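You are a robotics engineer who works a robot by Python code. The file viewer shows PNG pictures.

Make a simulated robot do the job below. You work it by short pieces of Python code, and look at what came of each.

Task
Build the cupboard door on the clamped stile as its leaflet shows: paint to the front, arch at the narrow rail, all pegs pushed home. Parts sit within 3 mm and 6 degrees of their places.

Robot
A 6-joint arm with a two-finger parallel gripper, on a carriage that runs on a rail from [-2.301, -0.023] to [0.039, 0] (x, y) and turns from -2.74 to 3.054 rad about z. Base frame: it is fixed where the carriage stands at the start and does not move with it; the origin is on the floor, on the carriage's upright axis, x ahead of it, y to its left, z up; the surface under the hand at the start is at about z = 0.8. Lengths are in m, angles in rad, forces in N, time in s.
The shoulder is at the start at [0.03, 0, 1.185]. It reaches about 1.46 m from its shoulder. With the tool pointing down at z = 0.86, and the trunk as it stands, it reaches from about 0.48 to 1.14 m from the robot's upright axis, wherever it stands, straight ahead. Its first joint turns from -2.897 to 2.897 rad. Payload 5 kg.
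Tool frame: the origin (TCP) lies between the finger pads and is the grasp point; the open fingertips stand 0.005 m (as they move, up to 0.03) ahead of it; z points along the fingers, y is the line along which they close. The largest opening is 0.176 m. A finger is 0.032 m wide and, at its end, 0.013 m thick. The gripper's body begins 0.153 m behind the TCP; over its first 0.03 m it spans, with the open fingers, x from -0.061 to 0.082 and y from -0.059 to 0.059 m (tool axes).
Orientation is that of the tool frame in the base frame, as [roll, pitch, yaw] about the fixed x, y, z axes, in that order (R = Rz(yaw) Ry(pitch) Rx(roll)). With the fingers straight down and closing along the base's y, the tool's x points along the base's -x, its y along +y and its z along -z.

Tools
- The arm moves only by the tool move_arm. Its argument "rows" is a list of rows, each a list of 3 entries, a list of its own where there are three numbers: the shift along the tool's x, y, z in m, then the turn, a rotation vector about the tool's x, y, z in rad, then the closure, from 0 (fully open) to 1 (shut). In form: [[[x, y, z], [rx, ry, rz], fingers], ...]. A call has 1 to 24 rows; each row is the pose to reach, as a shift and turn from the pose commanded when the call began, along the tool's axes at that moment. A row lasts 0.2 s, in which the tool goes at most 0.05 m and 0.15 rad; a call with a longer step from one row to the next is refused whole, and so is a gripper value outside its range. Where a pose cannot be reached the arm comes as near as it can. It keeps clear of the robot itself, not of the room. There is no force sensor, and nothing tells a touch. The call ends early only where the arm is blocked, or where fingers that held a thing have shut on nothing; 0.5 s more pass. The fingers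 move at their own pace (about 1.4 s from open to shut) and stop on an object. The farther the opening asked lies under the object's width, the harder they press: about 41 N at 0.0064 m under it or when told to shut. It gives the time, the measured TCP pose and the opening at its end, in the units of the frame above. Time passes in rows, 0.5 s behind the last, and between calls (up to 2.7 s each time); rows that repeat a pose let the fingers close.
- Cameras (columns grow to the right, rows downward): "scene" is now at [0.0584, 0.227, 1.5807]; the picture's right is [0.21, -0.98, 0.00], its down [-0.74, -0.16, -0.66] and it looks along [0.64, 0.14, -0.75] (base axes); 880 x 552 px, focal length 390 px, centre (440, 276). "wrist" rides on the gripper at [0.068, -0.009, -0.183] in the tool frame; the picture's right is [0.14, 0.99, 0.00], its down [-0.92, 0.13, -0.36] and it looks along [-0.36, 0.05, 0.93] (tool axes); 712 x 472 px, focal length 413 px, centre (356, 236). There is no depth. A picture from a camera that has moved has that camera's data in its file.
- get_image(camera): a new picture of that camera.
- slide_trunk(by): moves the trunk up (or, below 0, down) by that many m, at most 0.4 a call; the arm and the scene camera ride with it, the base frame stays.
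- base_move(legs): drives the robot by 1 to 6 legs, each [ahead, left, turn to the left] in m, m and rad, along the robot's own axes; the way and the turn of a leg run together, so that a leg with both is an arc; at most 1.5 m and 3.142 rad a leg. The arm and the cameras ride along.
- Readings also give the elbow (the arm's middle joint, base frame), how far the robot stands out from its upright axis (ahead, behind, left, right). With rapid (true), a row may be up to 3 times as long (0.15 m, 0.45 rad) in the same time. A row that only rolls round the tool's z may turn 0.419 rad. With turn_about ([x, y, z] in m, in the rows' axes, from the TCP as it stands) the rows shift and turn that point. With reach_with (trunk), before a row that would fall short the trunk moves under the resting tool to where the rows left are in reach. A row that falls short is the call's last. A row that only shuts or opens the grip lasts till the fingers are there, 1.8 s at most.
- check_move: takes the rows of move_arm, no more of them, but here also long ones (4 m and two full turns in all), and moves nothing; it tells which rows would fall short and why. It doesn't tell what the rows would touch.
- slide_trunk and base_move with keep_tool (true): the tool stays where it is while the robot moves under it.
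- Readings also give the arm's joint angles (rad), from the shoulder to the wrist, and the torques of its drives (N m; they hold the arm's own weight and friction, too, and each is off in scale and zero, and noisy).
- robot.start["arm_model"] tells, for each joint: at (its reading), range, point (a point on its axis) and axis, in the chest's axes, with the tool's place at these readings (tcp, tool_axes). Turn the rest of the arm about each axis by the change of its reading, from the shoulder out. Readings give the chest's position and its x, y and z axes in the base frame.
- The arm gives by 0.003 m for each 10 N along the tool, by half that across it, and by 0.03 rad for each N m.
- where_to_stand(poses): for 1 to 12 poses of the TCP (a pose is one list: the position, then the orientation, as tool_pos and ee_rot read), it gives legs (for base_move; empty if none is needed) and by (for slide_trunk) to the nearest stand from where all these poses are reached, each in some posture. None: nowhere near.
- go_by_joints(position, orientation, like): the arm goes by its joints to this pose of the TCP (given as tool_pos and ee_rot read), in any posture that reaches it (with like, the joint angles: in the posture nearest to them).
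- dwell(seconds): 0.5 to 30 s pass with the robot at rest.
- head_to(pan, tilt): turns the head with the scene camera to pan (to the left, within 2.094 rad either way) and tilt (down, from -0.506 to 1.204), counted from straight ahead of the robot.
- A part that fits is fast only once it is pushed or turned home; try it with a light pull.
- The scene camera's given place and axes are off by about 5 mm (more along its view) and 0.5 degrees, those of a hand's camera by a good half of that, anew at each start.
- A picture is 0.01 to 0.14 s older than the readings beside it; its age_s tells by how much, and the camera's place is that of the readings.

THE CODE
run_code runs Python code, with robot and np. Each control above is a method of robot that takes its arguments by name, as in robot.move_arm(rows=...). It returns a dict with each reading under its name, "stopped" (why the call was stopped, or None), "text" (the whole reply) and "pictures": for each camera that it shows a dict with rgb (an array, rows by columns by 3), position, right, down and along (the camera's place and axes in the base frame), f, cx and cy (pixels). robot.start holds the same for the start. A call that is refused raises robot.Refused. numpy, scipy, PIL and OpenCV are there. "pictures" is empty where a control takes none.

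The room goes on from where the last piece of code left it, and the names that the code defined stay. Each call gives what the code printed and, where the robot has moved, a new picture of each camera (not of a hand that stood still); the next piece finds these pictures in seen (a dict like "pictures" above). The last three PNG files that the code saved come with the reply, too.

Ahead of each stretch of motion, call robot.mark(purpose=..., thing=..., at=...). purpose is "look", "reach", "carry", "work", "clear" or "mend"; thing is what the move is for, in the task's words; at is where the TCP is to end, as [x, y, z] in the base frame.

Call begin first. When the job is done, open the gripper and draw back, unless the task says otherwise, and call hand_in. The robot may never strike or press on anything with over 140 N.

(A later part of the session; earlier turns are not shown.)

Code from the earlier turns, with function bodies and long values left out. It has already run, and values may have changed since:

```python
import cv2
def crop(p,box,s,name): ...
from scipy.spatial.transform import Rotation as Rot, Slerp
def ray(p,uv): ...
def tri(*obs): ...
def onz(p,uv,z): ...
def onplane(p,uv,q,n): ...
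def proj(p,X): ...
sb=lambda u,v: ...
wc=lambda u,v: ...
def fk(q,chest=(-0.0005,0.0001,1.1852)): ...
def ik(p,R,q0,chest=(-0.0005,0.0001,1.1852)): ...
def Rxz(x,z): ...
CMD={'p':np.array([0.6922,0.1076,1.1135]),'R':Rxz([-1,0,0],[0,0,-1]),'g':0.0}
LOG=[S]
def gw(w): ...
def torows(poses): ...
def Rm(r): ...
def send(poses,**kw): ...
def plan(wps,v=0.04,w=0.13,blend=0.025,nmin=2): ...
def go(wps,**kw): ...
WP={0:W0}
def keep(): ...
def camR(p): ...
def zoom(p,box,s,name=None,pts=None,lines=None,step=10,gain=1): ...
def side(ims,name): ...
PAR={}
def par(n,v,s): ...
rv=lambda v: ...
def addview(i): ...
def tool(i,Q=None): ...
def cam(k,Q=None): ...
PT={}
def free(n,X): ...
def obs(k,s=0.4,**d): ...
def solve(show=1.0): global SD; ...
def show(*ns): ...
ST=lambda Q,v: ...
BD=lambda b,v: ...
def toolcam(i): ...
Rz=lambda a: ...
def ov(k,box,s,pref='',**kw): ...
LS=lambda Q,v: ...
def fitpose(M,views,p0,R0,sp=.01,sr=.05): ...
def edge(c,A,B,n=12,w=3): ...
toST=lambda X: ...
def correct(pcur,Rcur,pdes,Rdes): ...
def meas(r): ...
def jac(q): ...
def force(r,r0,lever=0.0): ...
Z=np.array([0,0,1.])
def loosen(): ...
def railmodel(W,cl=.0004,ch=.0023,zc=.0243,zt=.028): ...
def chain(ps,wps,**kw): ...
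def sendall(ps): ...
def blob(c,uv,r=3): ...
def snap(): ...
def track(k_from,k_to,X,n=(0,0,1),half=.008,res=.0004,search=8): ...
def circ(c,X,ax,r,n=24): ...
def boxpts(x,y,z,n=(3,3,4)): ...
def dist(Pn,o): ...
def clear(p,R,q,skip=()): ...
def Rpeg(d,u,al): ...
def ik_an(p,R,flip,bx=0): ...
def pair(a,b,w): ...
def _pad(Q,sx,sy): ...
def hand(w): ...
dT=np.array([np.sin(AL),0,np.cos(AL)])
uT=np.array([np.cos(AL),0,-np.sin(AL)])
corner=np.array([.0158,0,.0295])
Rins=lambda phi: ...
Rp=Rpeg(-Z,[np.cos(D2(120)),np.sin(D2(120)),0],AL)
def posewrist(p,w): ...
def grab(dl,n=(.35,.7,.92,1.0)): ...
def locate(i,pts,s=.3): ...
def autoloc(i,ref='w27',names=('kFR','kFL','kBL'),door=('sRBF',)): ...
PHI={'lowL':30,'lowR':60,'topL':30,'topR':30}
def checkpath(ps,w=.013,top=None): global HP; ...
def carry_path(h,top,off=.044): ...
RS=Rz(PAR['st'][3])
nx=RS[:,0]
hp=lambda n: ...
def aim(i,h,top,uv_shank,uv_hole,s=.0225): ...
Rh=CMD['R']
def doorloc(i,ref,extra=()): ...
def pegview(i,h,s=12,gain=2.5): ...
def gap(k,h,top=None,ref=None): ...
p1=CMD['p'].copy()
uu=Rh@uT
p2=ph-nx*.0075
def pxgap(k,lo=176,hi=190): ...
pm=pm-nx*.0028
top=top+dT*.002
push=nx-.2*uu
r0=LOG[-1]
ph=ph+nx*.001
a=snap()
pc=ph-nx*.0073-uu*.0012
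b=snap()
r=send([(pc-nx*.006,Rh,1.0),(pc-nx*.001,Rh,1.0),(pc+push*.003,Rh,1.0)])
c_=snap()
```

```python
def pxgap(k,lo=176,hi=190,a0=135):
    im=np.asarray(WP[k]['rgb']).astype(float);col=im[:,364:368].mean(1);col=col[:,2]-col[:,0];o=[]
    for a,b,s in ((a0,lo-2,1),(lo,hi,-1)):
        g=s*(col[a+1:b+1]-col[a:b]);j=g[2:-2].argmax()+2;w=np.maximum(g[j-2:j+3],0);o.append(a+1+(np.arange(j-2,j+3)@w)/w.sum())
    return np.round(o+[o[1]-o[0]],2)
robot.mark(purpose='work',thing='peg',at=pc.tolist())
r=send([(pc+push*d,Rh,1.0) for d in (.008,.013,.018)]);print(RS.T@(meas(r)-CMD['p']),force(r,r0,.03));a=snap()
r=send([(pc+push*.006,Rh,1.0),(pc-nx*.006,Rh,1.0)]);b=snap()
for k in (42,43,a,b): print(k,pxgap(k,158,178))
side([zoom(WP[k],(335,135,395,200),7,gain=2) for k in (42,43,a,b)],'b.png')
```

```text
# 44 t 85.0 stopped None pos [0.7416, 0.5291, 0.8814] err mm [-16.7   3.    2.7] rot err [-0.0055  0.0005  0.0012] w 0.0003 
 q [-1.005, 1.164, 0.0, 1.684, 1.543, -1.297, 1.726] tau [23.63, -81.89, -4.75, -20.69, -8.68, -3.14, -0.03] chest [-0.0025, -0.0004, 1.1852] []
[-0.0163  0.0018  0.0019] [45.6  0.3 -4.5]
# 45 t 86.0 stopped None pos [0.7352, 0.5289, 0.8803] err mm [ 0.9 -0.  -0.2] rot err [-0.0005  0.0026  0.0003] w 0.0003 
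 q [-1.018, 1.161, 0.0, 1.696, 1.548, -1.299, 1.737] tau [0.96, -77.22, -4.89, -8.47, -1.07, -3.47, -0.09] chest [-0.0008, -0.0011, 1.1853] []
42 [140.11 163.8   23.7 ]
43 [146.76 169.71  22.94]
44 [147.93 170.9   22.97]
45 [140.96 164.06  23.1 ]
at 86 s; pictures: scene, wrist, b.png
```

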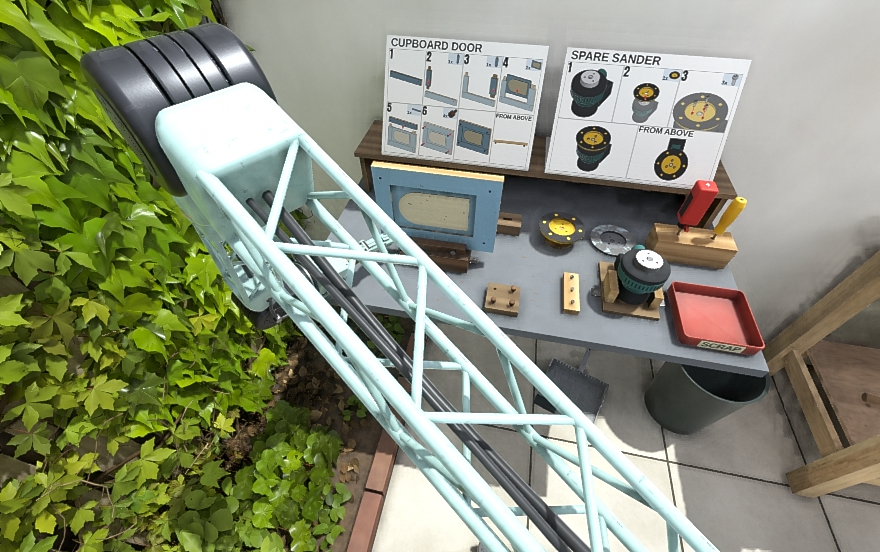

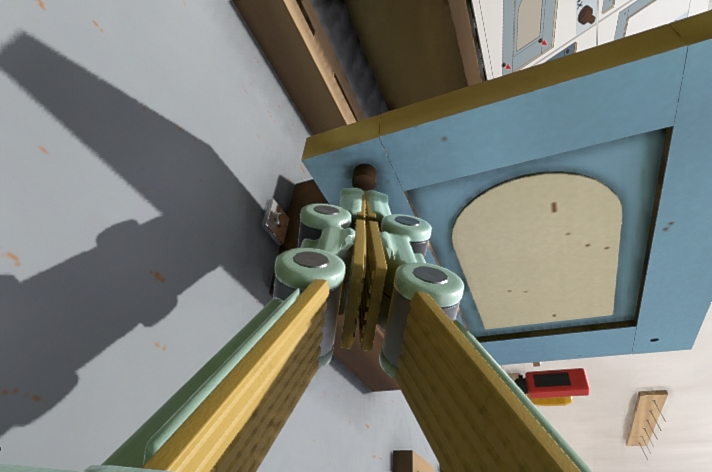

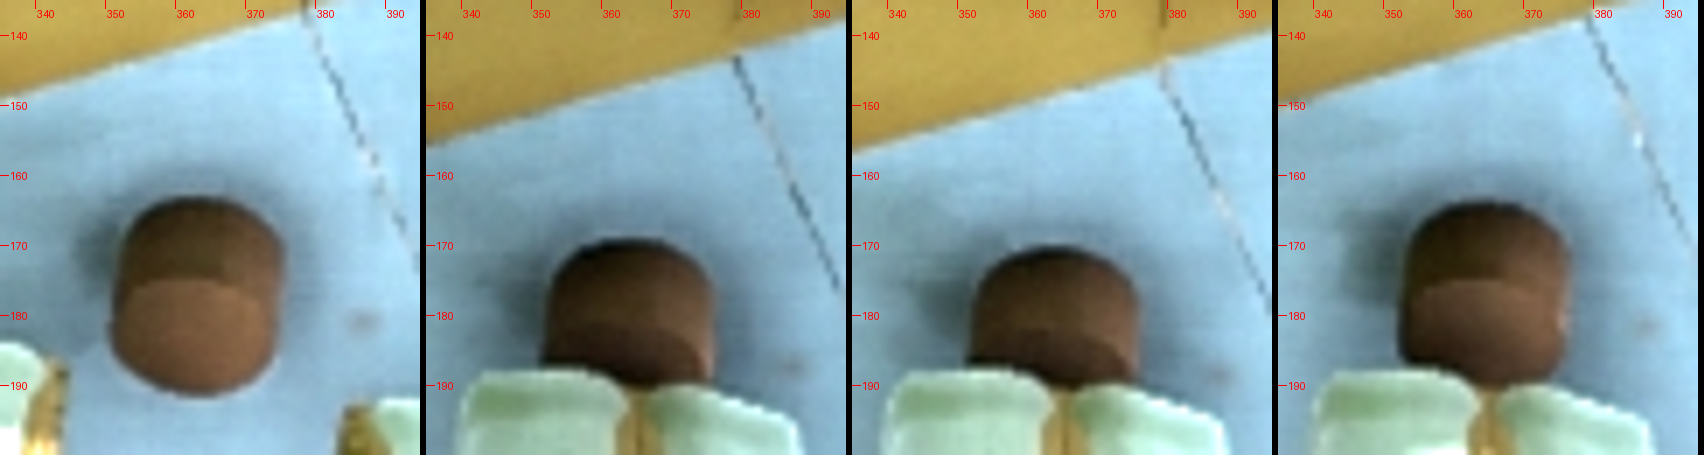

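```python
robot.mark(purpose='work',thing='peg',at=ph.tolist())
pg=ph-nx*.002
r=send([(CMD['p'],Rh,gw(.021)),(pg-nx*.004,Rh,gw(.021)),(pg,Rh,gw(.021)),(pg,Rh,1.0)]);r1=r;a=snap();g0=pxgap(a,172,190);print(g0);ks=[a]
for d in (.0007,.0014,.0021,.0028):
    r=send([(pg-nx*d,Rh,1.0)]);k=snap();ks.append(k);g=pxgap(k,172,190);print('   pull',d,g,RS.T@(meas(r)-meas(r1)),force(r,r1,.03))
    if g[2]>g0[2]+1.0: break
side([zoom(WP[k],(340,145,390,215),7,gain=2) for k in ks],'b.png')
```

```text
# 46 t 88.1 stopped None pos [0.7483, 0.5299, 0.8814] err mm [ 2.8 -0.2  0.3] rot err [-0.0005  0.0026 -0.0017] w 0.0126 
 q [-1.004, 1.164, 0.0, 1.676, 1.545, -1.297, 1.719] tau [0.83, -77.92, -5.08, -9.37, -1.22, -3.36, -0.19] chest [-0.001, -0.0011, 1.1853] []
[157.22 180.02  22.79]
# 47 t 88.7 stopped None pos [0.7461, 0.5302, 0.8804] err mm [ 1.3  0.1 -0.7] rot err [-0.0005  0.0026  0.0003] w 0.0126 
 q [-1.005, 1.162, 0.0, 1.679, 1.543, -1.297, 1.721] tau [1.51, -78.65, -4.54, -8.83, -1.03, -3.17, -0.14] chest [-0.0011, -0.0011, 1.1853] []
   pull 0.0007 [155.96 179.96  23.99] [-0.0013  0.0004  0.0005] [ 0.1 -0.5 -0.4]
at 89 s; pictures: scene, wrist, b.png
```

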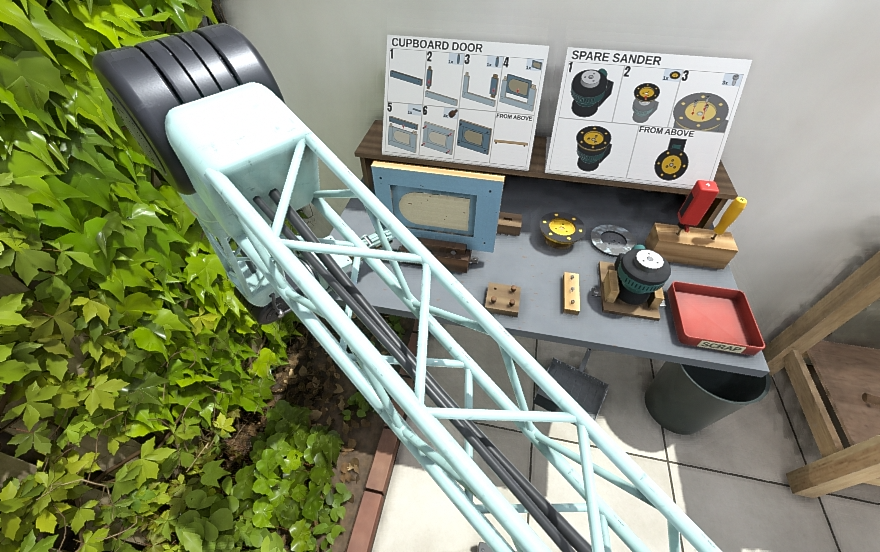

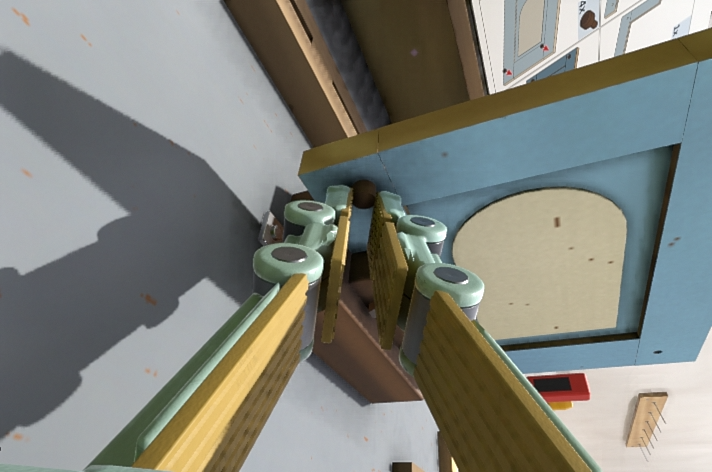

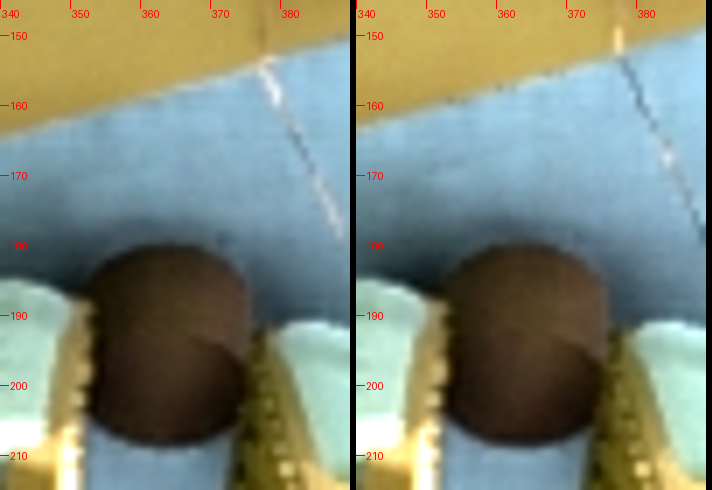

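```python
robot.mark(purpose='work',thing='peg',at=pg.tolist())
r=send([(pg+push*d,Rh,1.0) for d in (.003,.008,.003)]);print(force(r,r1,.03))
robot.mark(purpose='clear',thing='peg',at=(pg-nx*.012).tolist())
r=send([(CMD['p'],Rh,gw(.022)),(pg-nx*.004,Rh,gw(.022)),(pg-nx*.012,Rh,gw(.022))]);a=snap();print(pxgap(a,158,178))
side([zoom(WP[k],(335,135,395,200),8,gain=2) for k in (42,45,a)],'b.png')
```

```text
# 48 t 89.5 stopped None pos [0.7474, 0.5294, 0.8817] err mm [-1.1 -0.2  0.9] rot err [-0.0005  0.0026  0.0003] w 0.0126 
 q [-1.004, 1.164, 0.0, 1.676, 1.541, -1.295, 1.721] tau [2.15, -78.98, -4.81, -9.73, -1.18, -3.64, -0.24] chest [-0.001, -0.0011, 1.1853] []
[ 1.2 -0.8  0.6]
# 49 t 91.0 stopped None pos [0.7345, 0.5295, 0.8807] err mm [ 1.  -0.5 -0.4] rot err [-0.0005  0.0026  0.0003] w 0.0213 
 q [-1.018, 1.161, 0.0, 1.696, 1.55, -1.3, 1.737] tau [-0.82, -77.43, -5.3, -9.09, -1.17, -3.37, -0.15] chest [-0.0009, -0.0011, 1.1853] []
[140.95 163.77  22.82]
at 91 s; pictures: scene, wrist, b.png
```

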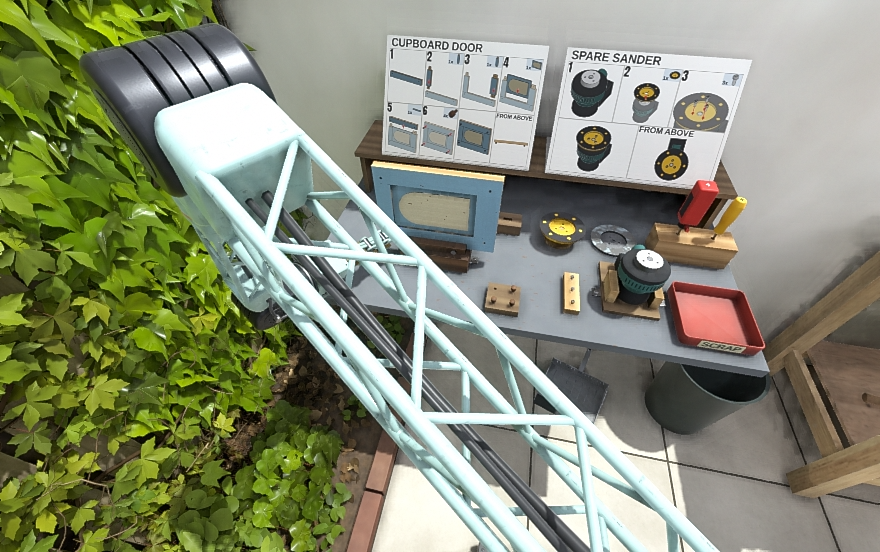

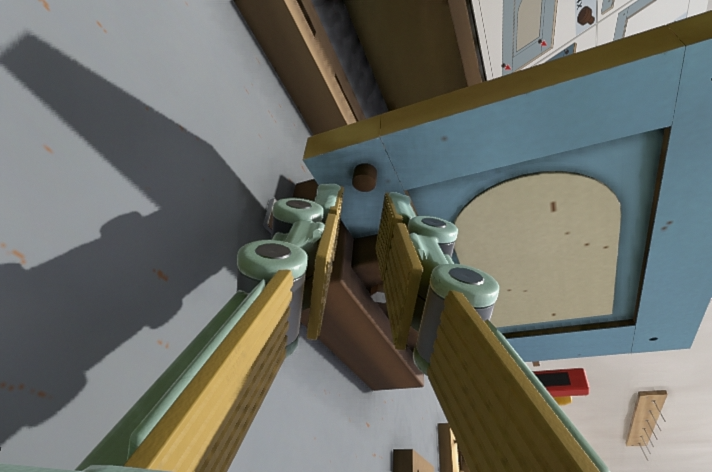

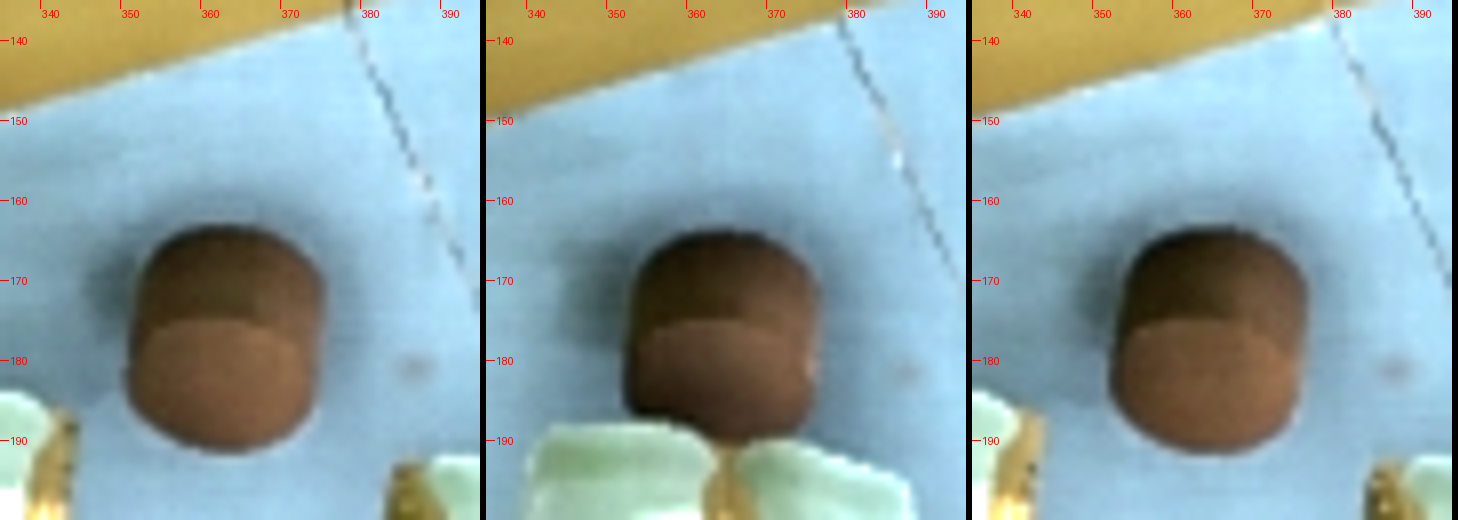

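```python
topT=corner-uT*.0015-dT*.0072
def fetch_path(g,hh=.024):
    pe=PT[g](PAR)-Rp@topT+Z*hh;p0=CMD['p'].copy();R0=CMD['R']
    ang=Rot.from_matrix(Rp@R0.T).magnitude();n=int(np.ceil(ang/.14))+1
    sp=np.r_[.5,np.ones(n-2),.5];tr=np.cumsum(sp)/sp.sum();sl=Slerp([0,1],Rot.from_matrix([R0,Rp]))
    B=[p0,p0-nx*.06+Z*.03*(p0[2]<.95),pe+Z*.06+[0,.2*(p0[1]-pe[1]),0],pe];ps=[]
    for j in range(n):
        t=(j+1)/n;t=.5*t+.5*t*t*(3-2*t)
        ps.append(((1-t)**3*B[0]+3*t*(1-t)**2*B[1]+3*t*t*(1-t)*B[2]+t**3*B[3],sl(min(1,tr[j])).as_matrix(),gw(.024)))
    return ps
def fetch(g):
    ps=fetch_path(g);checkpath(ps,.024)
    assert min(clear(p,R,ik_an(p,R,1))[0] for p,R,_ in ps[2:])>.010
    robot.mark(purpose='reach',thing='peg',at=(PT[g](PAR)-Rp@topT).tolist())
    r=send(ps);assert not r['stopped'];i=snap();addview(i);loosen()
    autoloc(i,names=('kFR','kFL','kBL',g) if g!='gBR' else ('kFR','kFL','kBL'),door=('sRBF',))
    tp,tR=tool(i);dl=PT[g](PAR)-(tp+tR@topT);print('move',dl);assert np.linalg.norm(dl+Z*.024)<.005
    r=grab(dl*[.8,.8,1],n=(.45,.85,1.0));i=snap();addview(i);loosen()
    autoloc(i,ref='w28',door=('sRBF',))
    tp,tR=tool(i);c=cam('w%d'%i);X=PT[g](PAR);t=tR.T@(X-tp);e=t-topT;print('err u,y,d',np.array([e@uT,e[1],e@dT]))
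    b=(335,165,395,225)
    side([zoom(c,b,9,gain=2),zoom(c,b,9,gain=2,lines=circ(c,X,Z,.0065)+circ(c,X-Z*.009,Z,.0065))],'a.png')
    t[1]=0;return t
top=fetch('gFL')
```

```text
14 ['11door', '17door', '26door', '33vise', '45door', '54door', '62jaw', '67jaw', '70vise', '55block', '39block', '27block', '22block', '16block'] q [-1.02  0.74  0.    1.73  1.49 -1.26 -0.47] [-0.61  1.13  0.    2.19  2.06 -0.57  1.69] max step [0.05 0.05 0.   0.07 0.15 0.08 0.27]
# 50 t 94.3 stopped None pos [0.6462, 0.2306, 0.8851] err mm [ 0.2 -0.7  0.1] rot err [ 0.0037  0.0027 -0.0037] w 0.0244 
 q [-0.611, 0.777, 0.0, 2.103, 2.066, -0.599, -0.475] tau [0.03, -63.34, -4.1, -6.61, -0.68, -1.92, -0.04] chest [-0.0011, -0.0011, 1.1853] []
50 read [0.6462 0.2306 0.8851] fk [0.646  0.2295 0.8854] cam [0.6441 0.2317 0.886 ] rots [array([ 0.0021,  0.0001, -0.0003]), array([-0.    , -0.0014,  0.0003]), array([-0.001 ,  0.0006,  0.    ])]
kFR [289.2957 190.9218] 0.49
kFL [360.2745 115.6139] 0.83
kBL [463.4184 184.5145] 0.65
gFL [365.0707 171.1634] 0.69
sRBF [550.0019 274.6301] 0.99
view 50 [ 0.      0.0019 -0.0003  0.0001  0.0003  0.0005] res px [ 0.1 -0.1]
move [ 0.001  -0.0015 -0.0243]
# 51 t 95.9 stopped None pos [0.6482, 0.2303, 0.8602] err mm [ 1.4  0.2 -0.5] rot err [ 0.002   0.0017 -0.0037] w 0.0129 
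 q [-0.611, 0.815, 0.0, 2.1, 2.016, -0.583, -0.419] tau [1.54, -64.83, -4.22, -6.46, -0.42, -1.82, -0.11] chest [-0.001, -0.0011, 1.1853] []
51 read [0.6482 0.2303 0.8602] fk [0.6471 0.2298 0.8612] cam [0.646  0.2304 0.8613] rots [array([ 0.0015,  0.0001, -0.0019]), array([ 0.0006, -0.0009,  0.0022]), array([-0.001 ,  0.0004, -0.0002])]
kFR None 0.0
kFL None 0.0
kBL None 0.0
sRBF [559.0683 306.8169] 0.98
view 51 [ 0.      0.0014 -0.0005 -0.      0.0003  0.0005] res px [ 0.1 -0.1]
err u,y,d [ 0.0001 -0.0008 -0.0005]
at 96 s; pictures: scene, wrist, a.png
```

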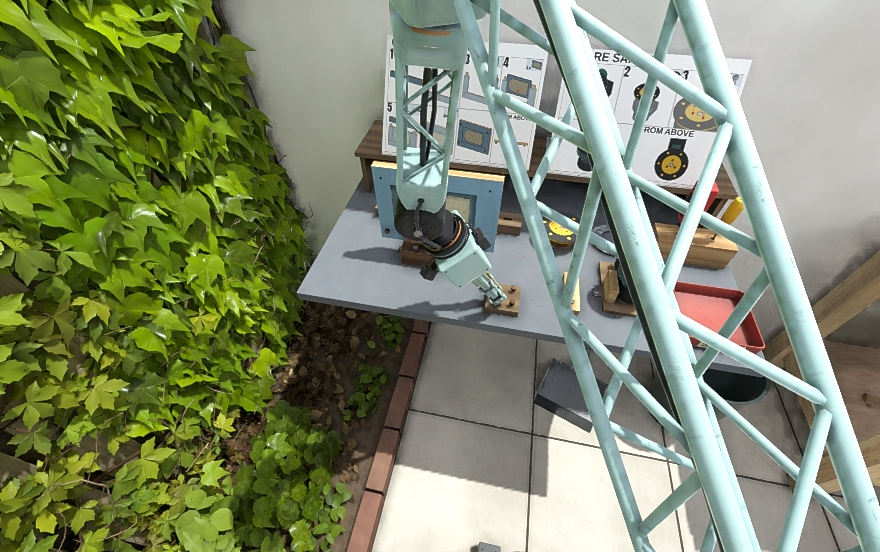

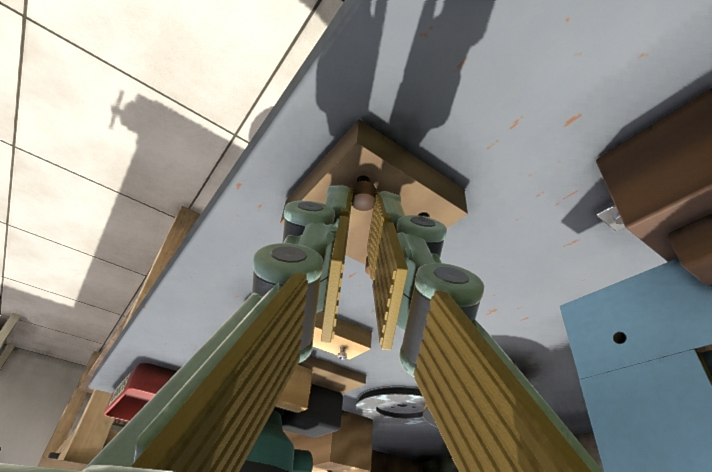

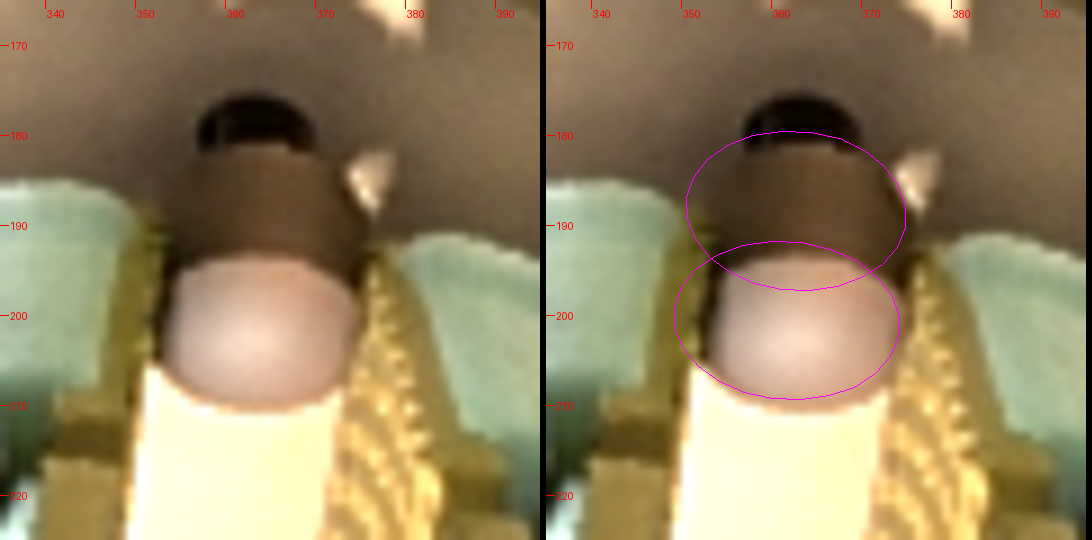

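```python
top=top+[-.0006,0,-.0002]
def carry(h,top,off=.037):
    ps=carry_path(h,top,off);checkpath(ps)
    assert min(clear(p,R,ik_an(p,R,1))[0] for p,R,g in ps[2:])>.012
    robot.mark(purpose='carry',thing='peg',at=(hp(h)-nx*.009-Rins(PHI[h])@top).tolist())
    r=send(ps);i=snap();addview(i);loosen()
    c=cam('w%d'%i);tp,tR=tool(i);X=tp+tR@top;d=tR@dT;b=(340,135,395,220)
    side([zoom(c,b,12,gain=1.5),zoom(c,b,12,gain=1.5,lines=circ(c,X,d,.0064)+circ(c,X+d*.009,d,.0064)+circ(c,X+d*.0225,d,.003)+circ(c,hp(h),nx,.0033))],'a.png')
    return i
i=carry('lowR',top)
```

```text
20 ['0block', '7block', '20block', '29block', '35block', '40block', '43block', '45block', '47block', '47block', '43block', '39block', '35block', '32block', '31block', '31block', '27vise', '23vise', '22vise', '16door'] q [-0.73  0.68  0.    2.1   0.81 -1.22 -0.48] [-0.6   1.    0.    2.4   2.07 -0.47  2.71] max step [0.02 0.04 0.   0.04 0.2  0.09 0.32]
# 52 t 100.4 stopped None pos [0.7208, 0.2752, 0.8821] err mm [-1.  -0.4 -0.3] rot err [-0.0006 -0.0018  0.0041] w 0.0129 
 q [-0.724, 1.002, 0.0, 2.309, 0.934, -1.222, 2.705] tau [1.63, -64.83, -3.61, -0.24, 0.35, -3.37, -0.22] chest [-0.0011, -0.0011, 1.1853] []
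52 read [0.7208 0.2752 0.8821] fk [0.7207 0.2747 0.8826] cam [0.7213 0.2771 0.8828] rots [array([-0.0002, -0.0002,  0.0005]), array([ 0.0005, -0.0007, -0.0006]), array([-0.0001,  0.0004,  0.    ])]
at 100 s; pictures: scene, wrist, a.png
```

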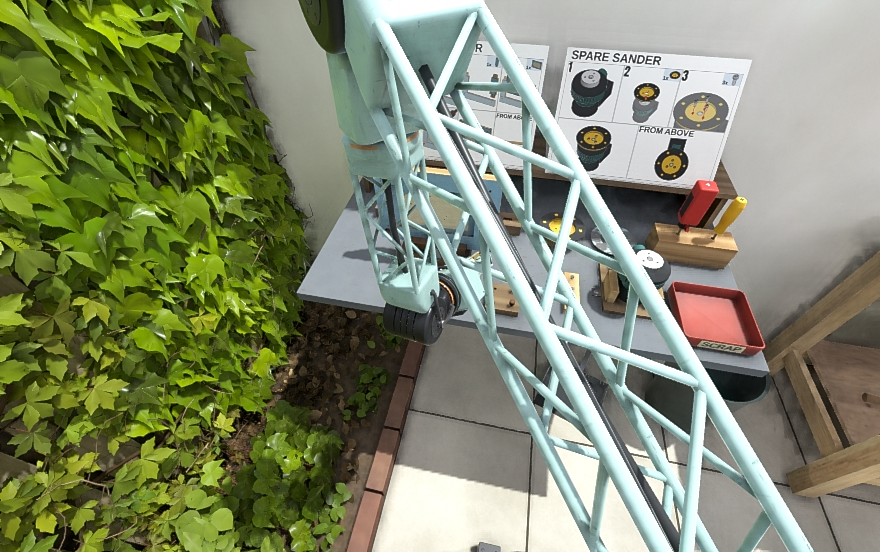

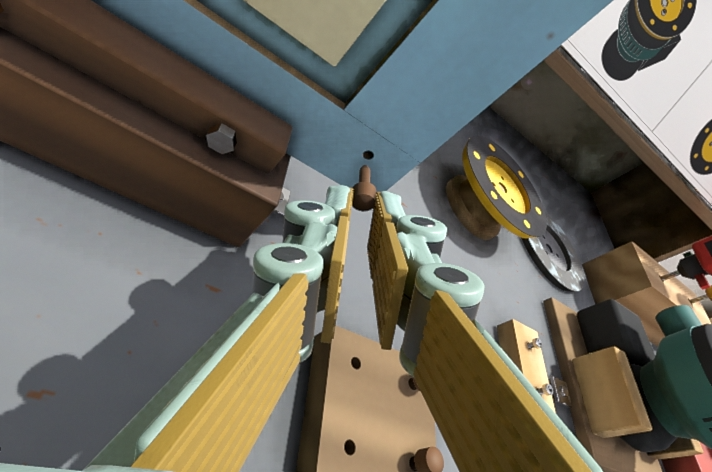

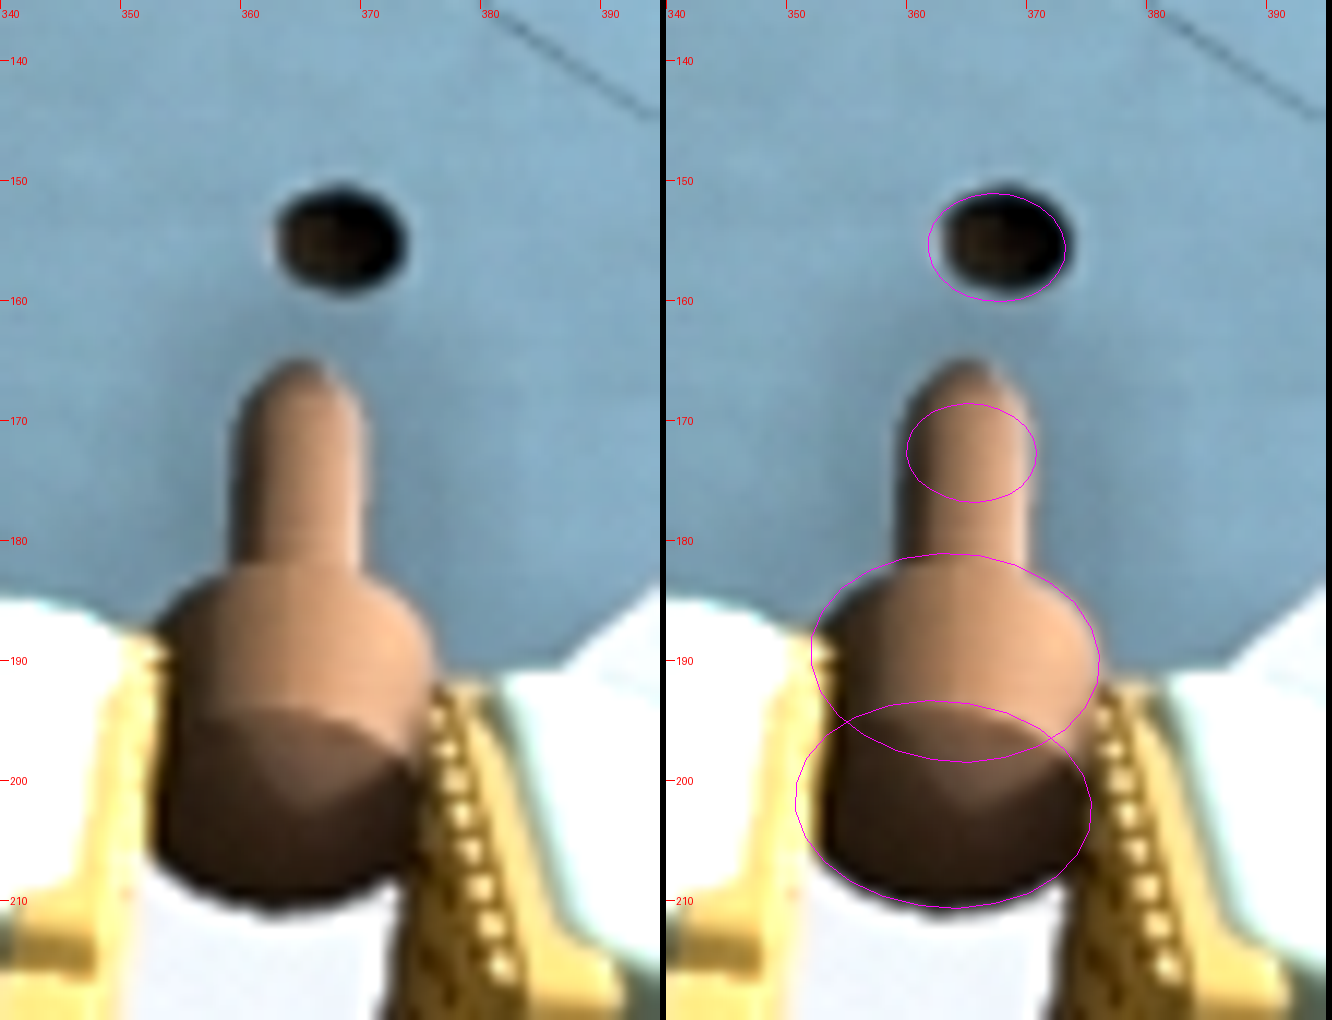

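```python
def insert(i,h,top,us,uh,press=(.001,.005,.008,.003)):
    global ph,pm,Rh,r0,push,uu
    ph,pm=aim(i,h,top,us,uh);Rh=CMD['R'];r0=LOG[-1];uu=Rh@uT;push=nx-.2*uu
    r=send([(ph-nx*d,Rh,1.0) for d in (.023,.019,.015,.012,.009)]);e=RS.T@(meas(r)-pm);print(e,force(r,r0,.03));snap()
    if e[0]>-.0115:
        robot.mark(purpose='work',thing='peg',at=ph.tolist())
        r=send([(ph-nx*d,Rh,1.0) for d in (.005,.002)]+[(ph+push*d,Rh,1.0) for d in press]);print(RS.T@(meas(r)-pm),force(r,r0,.03))
    j=snap();addview(j);loosen();return j
locate(52,[(hp('lowR'),(368.5,154.9))])
j=insert(52,'lowR',top,(364.8,172.7),(368.5,154.9))
doorloc(j,'w52');side(pegview(j,'lowR'),'a.png')
```

```text
view 52 [-0.0002  0.0002 -0.0006  0.      0.0002  0.0001] res px [-0.1  0.1]
shank seen - model (tool) [-0.     -0.0004  0.    ]
hole seen - model [ 0.     -0.      0.0001] to home [ 0.029  -0.0011  0.0006] axis [1.     0.0037 0.0015] tool-cmd [-0.001   0.0006 -0.0004]
# 53 t 101.7 stopped None pos [0.7429, 0.2748, 0.8815] err mm [ 1.1  0.1 -1.5] rot err [0.0002 0.0003 0.0034] w 0.0129 
 q [-0.696, 0.998, 0.0, 2.278, 0.916, -1.203, 2.672] tau [-0.45, -65.27, -5.12, -0.93, 0.27, -3.47, -0.11] chest [-0.0009, -0.0012, 1.1853] []
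[-0.0073 -0.0013  0.0003] [-1.1  1.2  0.9]
# 54 t 103.3 stopped None pos [0.7518, 0.2746, 0.8821] err mm [-2.   0.1 -0.4] rot err [-0.0002  0.0026  0.0049] w 0.0129 
 q [-0.686, 0.998, 0.0, 2.264, 0.911, -1.192, 2.658] tau [4.22, -68.96, -4.65, -5.79, -0.12, -4.92, -0.09] chest [-0.0012, -0.0011, 1.1853] []
[ 0.0009 -0.0015 -0.0004] [10.2 -0.2  0.5]
54 read [0.7518 0.2746 0.8821] fk [0.7502 0.2735 0.8822] cam [0.751  0.2754 0.8822] rots [array([ 0.0011, -0.0004, -0.    ]), array([ 0.0011, -0.0002, -0.0002]), array([-0.0011,  0.0003,  0.0001])]
iBR 0.99; view 54 [ 0.      0.0005 -0.0002 -0.0001  0.      0.0001] res px [-0.1 -0. ]
at 103 s; pictures: scene, wrist, a.png
```

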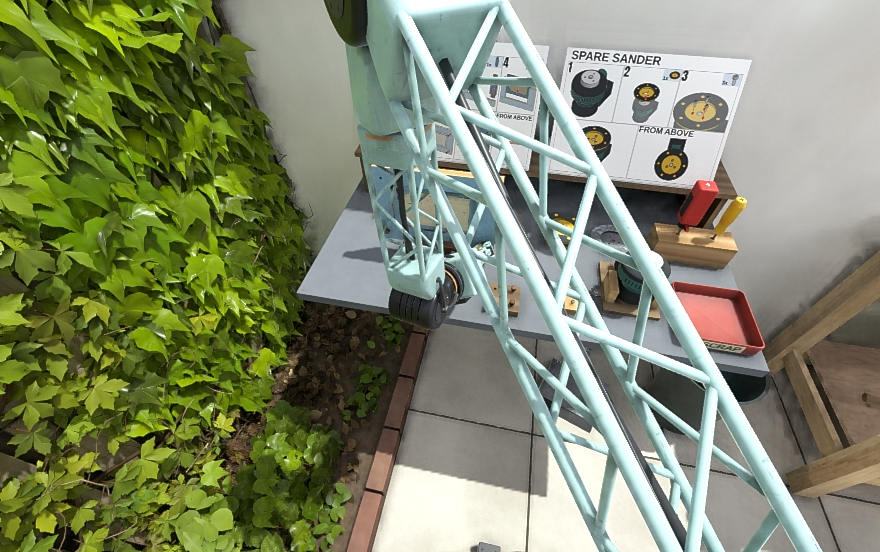

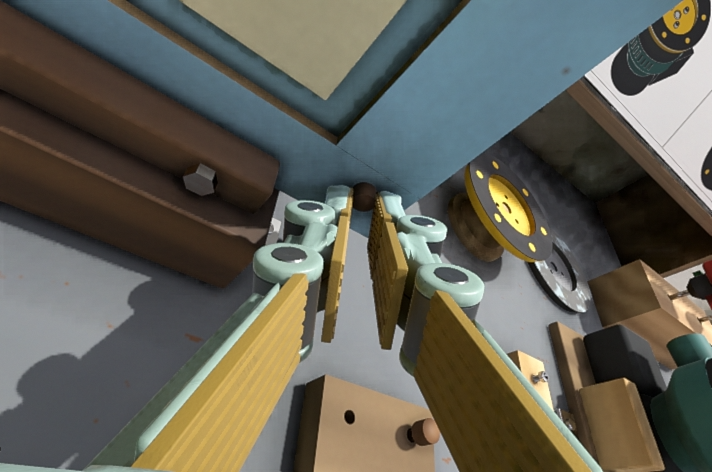

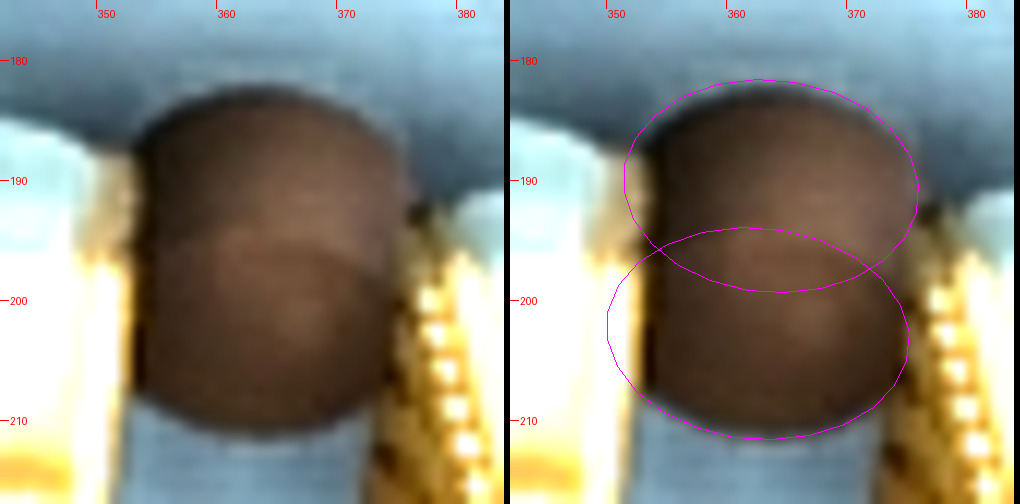

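```python
def pxshift(a,b,uv,m=10,s=7):
    u,v=int(uv[0]),int(uv[1]);A=np.asarray(WP[a]['rgb'],np.float32)[v-m:v+m+1,u-m:u+m+1];B=np.asarray(WP[b]['rgb'],np.float32)[v-m-s:v+m+s+1,u-m-s:u+m+s+1]
    f=lambda x:cv2.resize(x,None,fx=8,fy=8,interpolation=cv2.INTER_CUBIC)
    M=cv2.matchTemplate(f(B),f(A),cv2.TM_CCOEFF_NORMED);y,x=np.unravel_index(M.argmax(),M.shape);return np.array([x/8-s,y/8-s])
robot.mark(purpose='work',thing='peg',at=ph.tolist())
for d in (.0003,-.0006,-.0014,-.0022):
    r=send([(ph+nx*d,Rh,1.0)]);k=snap();a=pxshift(j,k,(337,142));b=pxshift(j,k,(364,186),8)
    print('   cmd',d,'door',a,'peg',b,'out mm',round((b[1]-a[1])/1.4,2),force(r,r0,.03))
    if b[1]-a[1]>1.0: break
```

```text
# 55 t 103.7 stopped None pos [0.7518, 0.2747, 0.8822] err mm [ 0.7 -0.1 -0.8] rot err [0.0007 0.0007 0.0041] w 0.0129 
 q [-0.688, 0.998, 0.0, 2.262, 0.915, -1.194, 2.658] tau [1.91, -65.76, -4.53, -1.19, 0.27, -3.34, -0.08] chest [-0.0009, -0.001, 1.1853] []
   cmd 0.0003 door [-0.125  0.   ] peg [0. 0.] out mm 0.0 [ 1.5  0.1 -0.4]
# 56 t 104.0 stopped None pos [0.7518, 0.2745, 0.8822] err mm [ 1.6 -0.3 -0.8] rot err [0.0007 0.0007 0.0061] w 0.0129 
 q [-0.686, 0.998, 0.0, 2.264, 0.911, -1.196, 2.66] tau [-0.16, -66.29, -4.41, -1.08, 0.13, -3.29, -0.09] chest [-0.0009, -0.0011, 1.1853] []
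   cmd -0.0006 door [-0.375  0.   ] peg [-0.125 -0.125] out mm -0.09 [-0.9  1.5  0.8]
# 57 t 104.5 stopped None pos [0.7502, 0.2744, 0.8826] err mm [ 0.8 -0.4 -0.4] rot err [0.0007 0.0007 0.0061] w 0.0129 
 q [-0.688, 0.998, 0.0, 2.265, 0.911, -1.196, 2.662] tau [0.37, -68.09, -4.55, -0.64, 0.35, -3.98, 0.03] chest [-0.0008, -0.001, 1.1852] []
   cmd -0.0014 door [ 0.    -1.375] peg [-0.125 -0.5  ] out mm 0.62 [-1.8  1.   3.3]
# 58 t 104.9 stopped None pos [0.75, 0.2744, 0.8827] err mm [ 1.4 -0.3 -0.3] rot err [-0.0002  0.0026  0.0049] w 0.0129 
 q [-0.688, 0.997, 0.0, 2.267, 0.911, -1.192, 2.66] tau [0.95, -69.85, -4.49, -1.21, 0.55, -4.14, -0.05] chest [-0.0008, -0.001, 1.1852] []
   cmd -0.0022 door [-0.25 -1.5 ] peg [ 0.    -0.625] out mm 0.62 [-1.1  0.6  4.1]
at 105 s; pictures: scene, wrist
```

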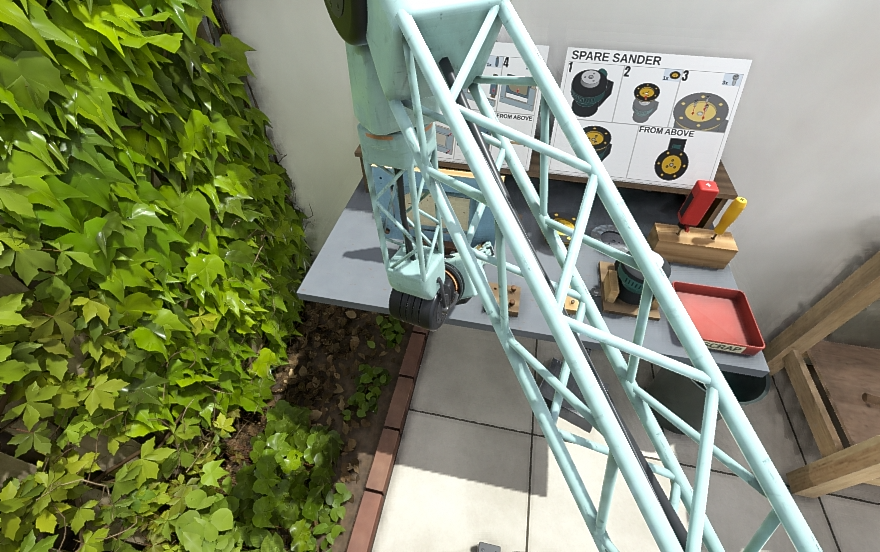

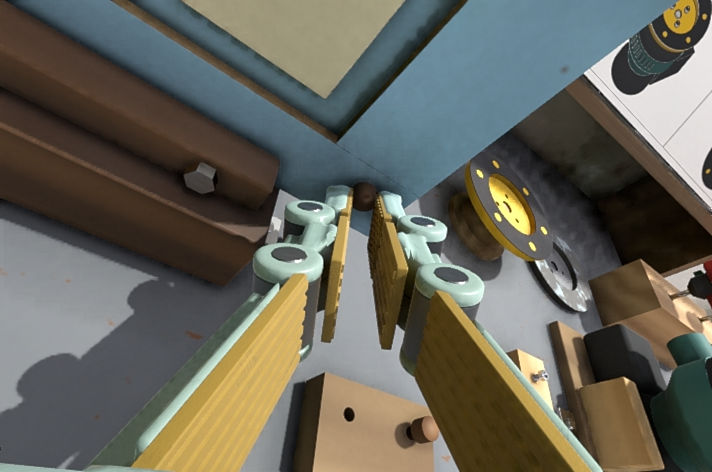

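```python
r=send([(ph-nx*.0034-uu*.0004,Rh,1.0)]);k=snap();a=pxshift(j,k,(337,142));b=pxshift(j,k,(364,186),8)
print('door',a,'peg',b,'out mm',round((b[1]-a[1])/1.4,2),force(r,r0,.03))
side([zoom(WP[k_],(330,130,400,220),7,gain=2) for k_ in (j,58,k)],'b.png')
```

```text
# 59 t 105.7 stopped None pos [0.7472, 0.2751, 0.8816] err mm [-0.2  0.6 -1. ] rot err [0.     0.0014 0.0001] w 0.0129 
 q [-0.691, 0.998, 0.0, 2.265, 0.922, -1.194, 2.662] tau [3.69, -65.35, -5.33, 0.7, 0.12, -3.3, -0.01] chest [-0.0011, -0.001, 1.1853] []
door [ 0.125 -4.5  ] peg [ 1.25 -3.75] out mm 0.54 [ 0.5 -0.5 -0.4]
at 106 s; pictures: scene, wrist, b.png
```

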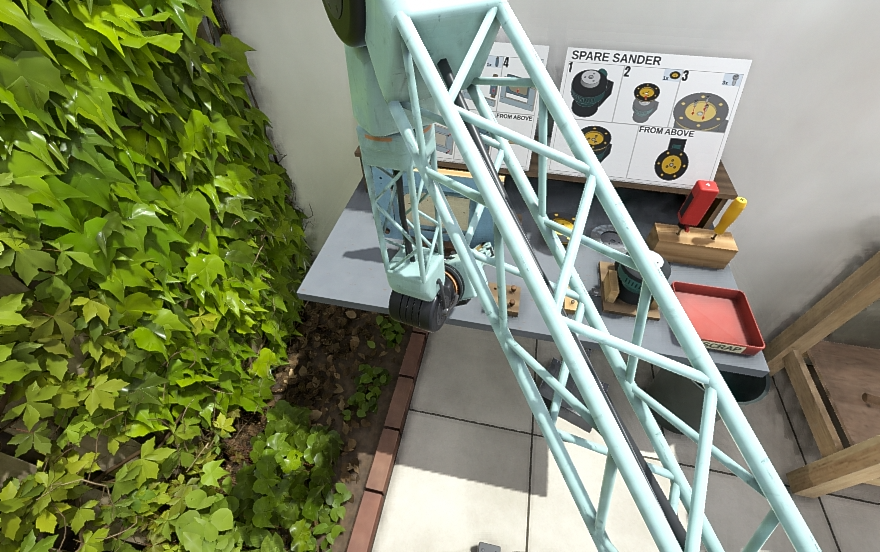

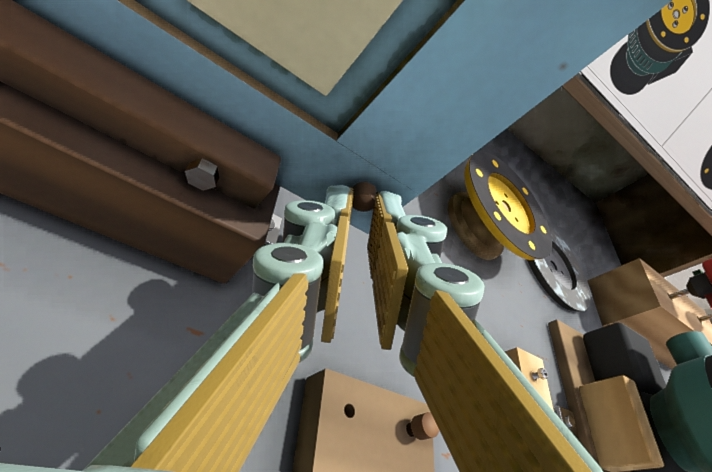

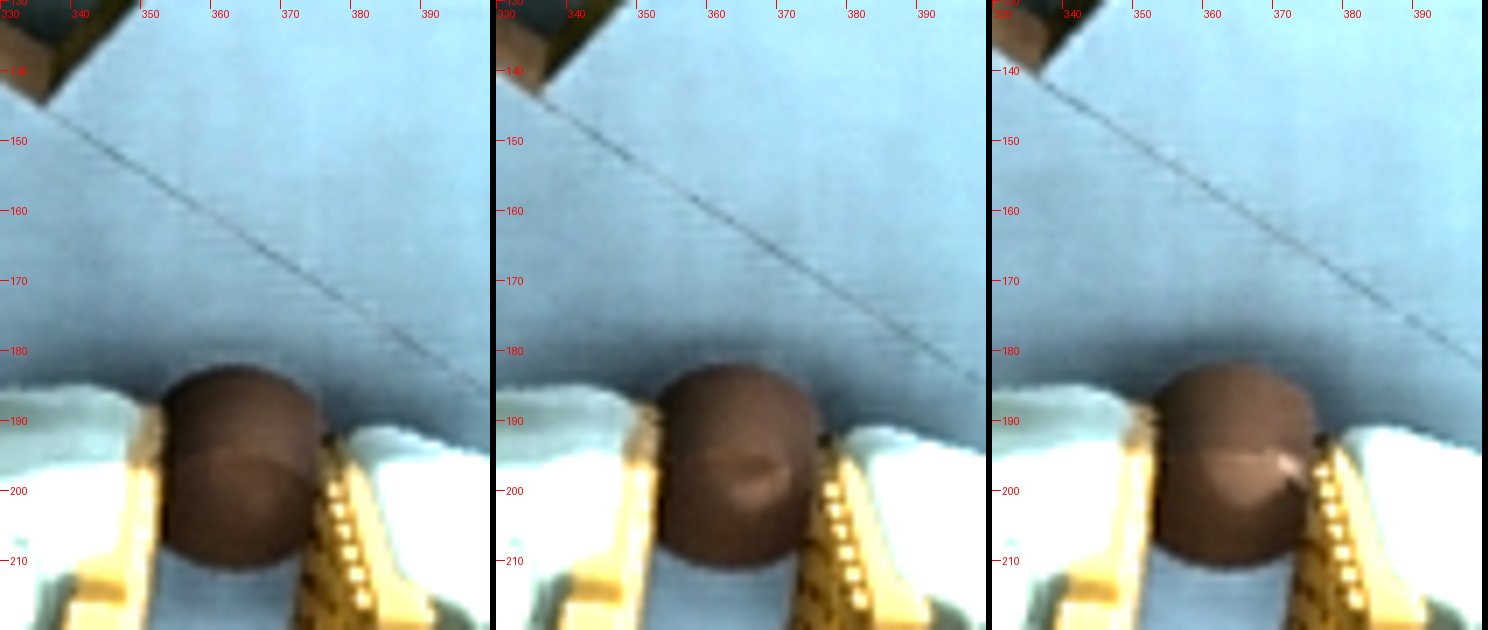

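```python
robot.mark(purpose='work',thing='peg',at=ph.tolist())
r=send([(ph-nx*d,Rh,1.0) for d in (.012,.022,.024,.018,.012,.006,.002)]+[(ph+push*d,Rh,1.0) for d in (.002,.006,.009,.002)]);print(RS.T@(meas(r)-pm),force(r,r0,.03))
assert abs((RS.T@(meas(r)-pm))[0])<.003
def release(h,ref):
    robot.mark(purpose='clear',thing='peg',at=(ph-nx*.014).tolist())
    r=send([(CMD['p'],Rh,gw(.021)),(ph-nx*.005,Rh,gw(.021)),(ph-nx*.014,Rh,gw(.021))]);k=snap();addview(k);loosen();doorloc(k,ref);side(pegview(k,h),'a.png');return k
k=release('lowR','w52')
for a in (42,43,44,45): print(a,'door',pxshift(49,a,(306,160),9,12),pxshift(49,a,(388,181),4,10),'peg',pxshift(49,a,(365,171),13,10))
```

```text
# 60 t 108.1 stopped None pos [0.7518, 0.2748, 0.8819] err mm [-1.   0.2 -0.7] rot err [0.0022 0.002  0.0034] w 0.0129 
 q [-0.688, 0.997, 0.0, 2.262, 0.916, -1.19, 2.656] tau [4.59, -67.9, -4.58, -3.89, 0.6, -4.7, -0.17] chest [-0.0011, -0.0011, 1.1853] []
[ 0.001  -0.0008 -0.    ] [ 7.5 -1.8  0.9]
# 61 t 109.6 stopped None pos [0.7374, 0.2748, 0.8819] err mm [ 0.6  0.2 -1.1] rot err [0.     0.0014 0.0011] w 0.0203 
 q [-0.703, 0.998, 0.0, 2.285, 0.925, -1.204, 2.679] tau [0.59, -65.11, -4.72, -1.08, 0.32, -3.31, -0.14] chest [-0.001, -0.0012, 1.1853] []
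61 read [0.7374 0.2748 0.8819] fk [0.7366 0.273  0.883 ] cam [0.7356 0.2748 0.8831] rots [array([ 0.001 , -0.0006, -0.0007]), array([ 0.0016, -0.001 , -0.0018]), array([-0.0013,  0.0008,  0.0013])]
iBR 0.99; sRTF 0.93; view 61 [-0.      0.0011 -0.0007  0.0003  0.0001 -0.0001] res px [ 0.1 -0.2 -0.2  0.2]
42 door [-1.625 -0.25 ] [-0.875 -0.125] peg [-1.375 -0.25 ]
43 door [-2.5    5.875] [-0.625  5.875] peg [0.25 4.5 ]
44 door [-2.625  7.125] [-0.625  7.125] peg [2.125 4.625]
45 door [-1.25   0.375] [-0.75  0.25] peg [-0.25  0.25]
at 110 s; pictures: scene, wrist, a.png
```

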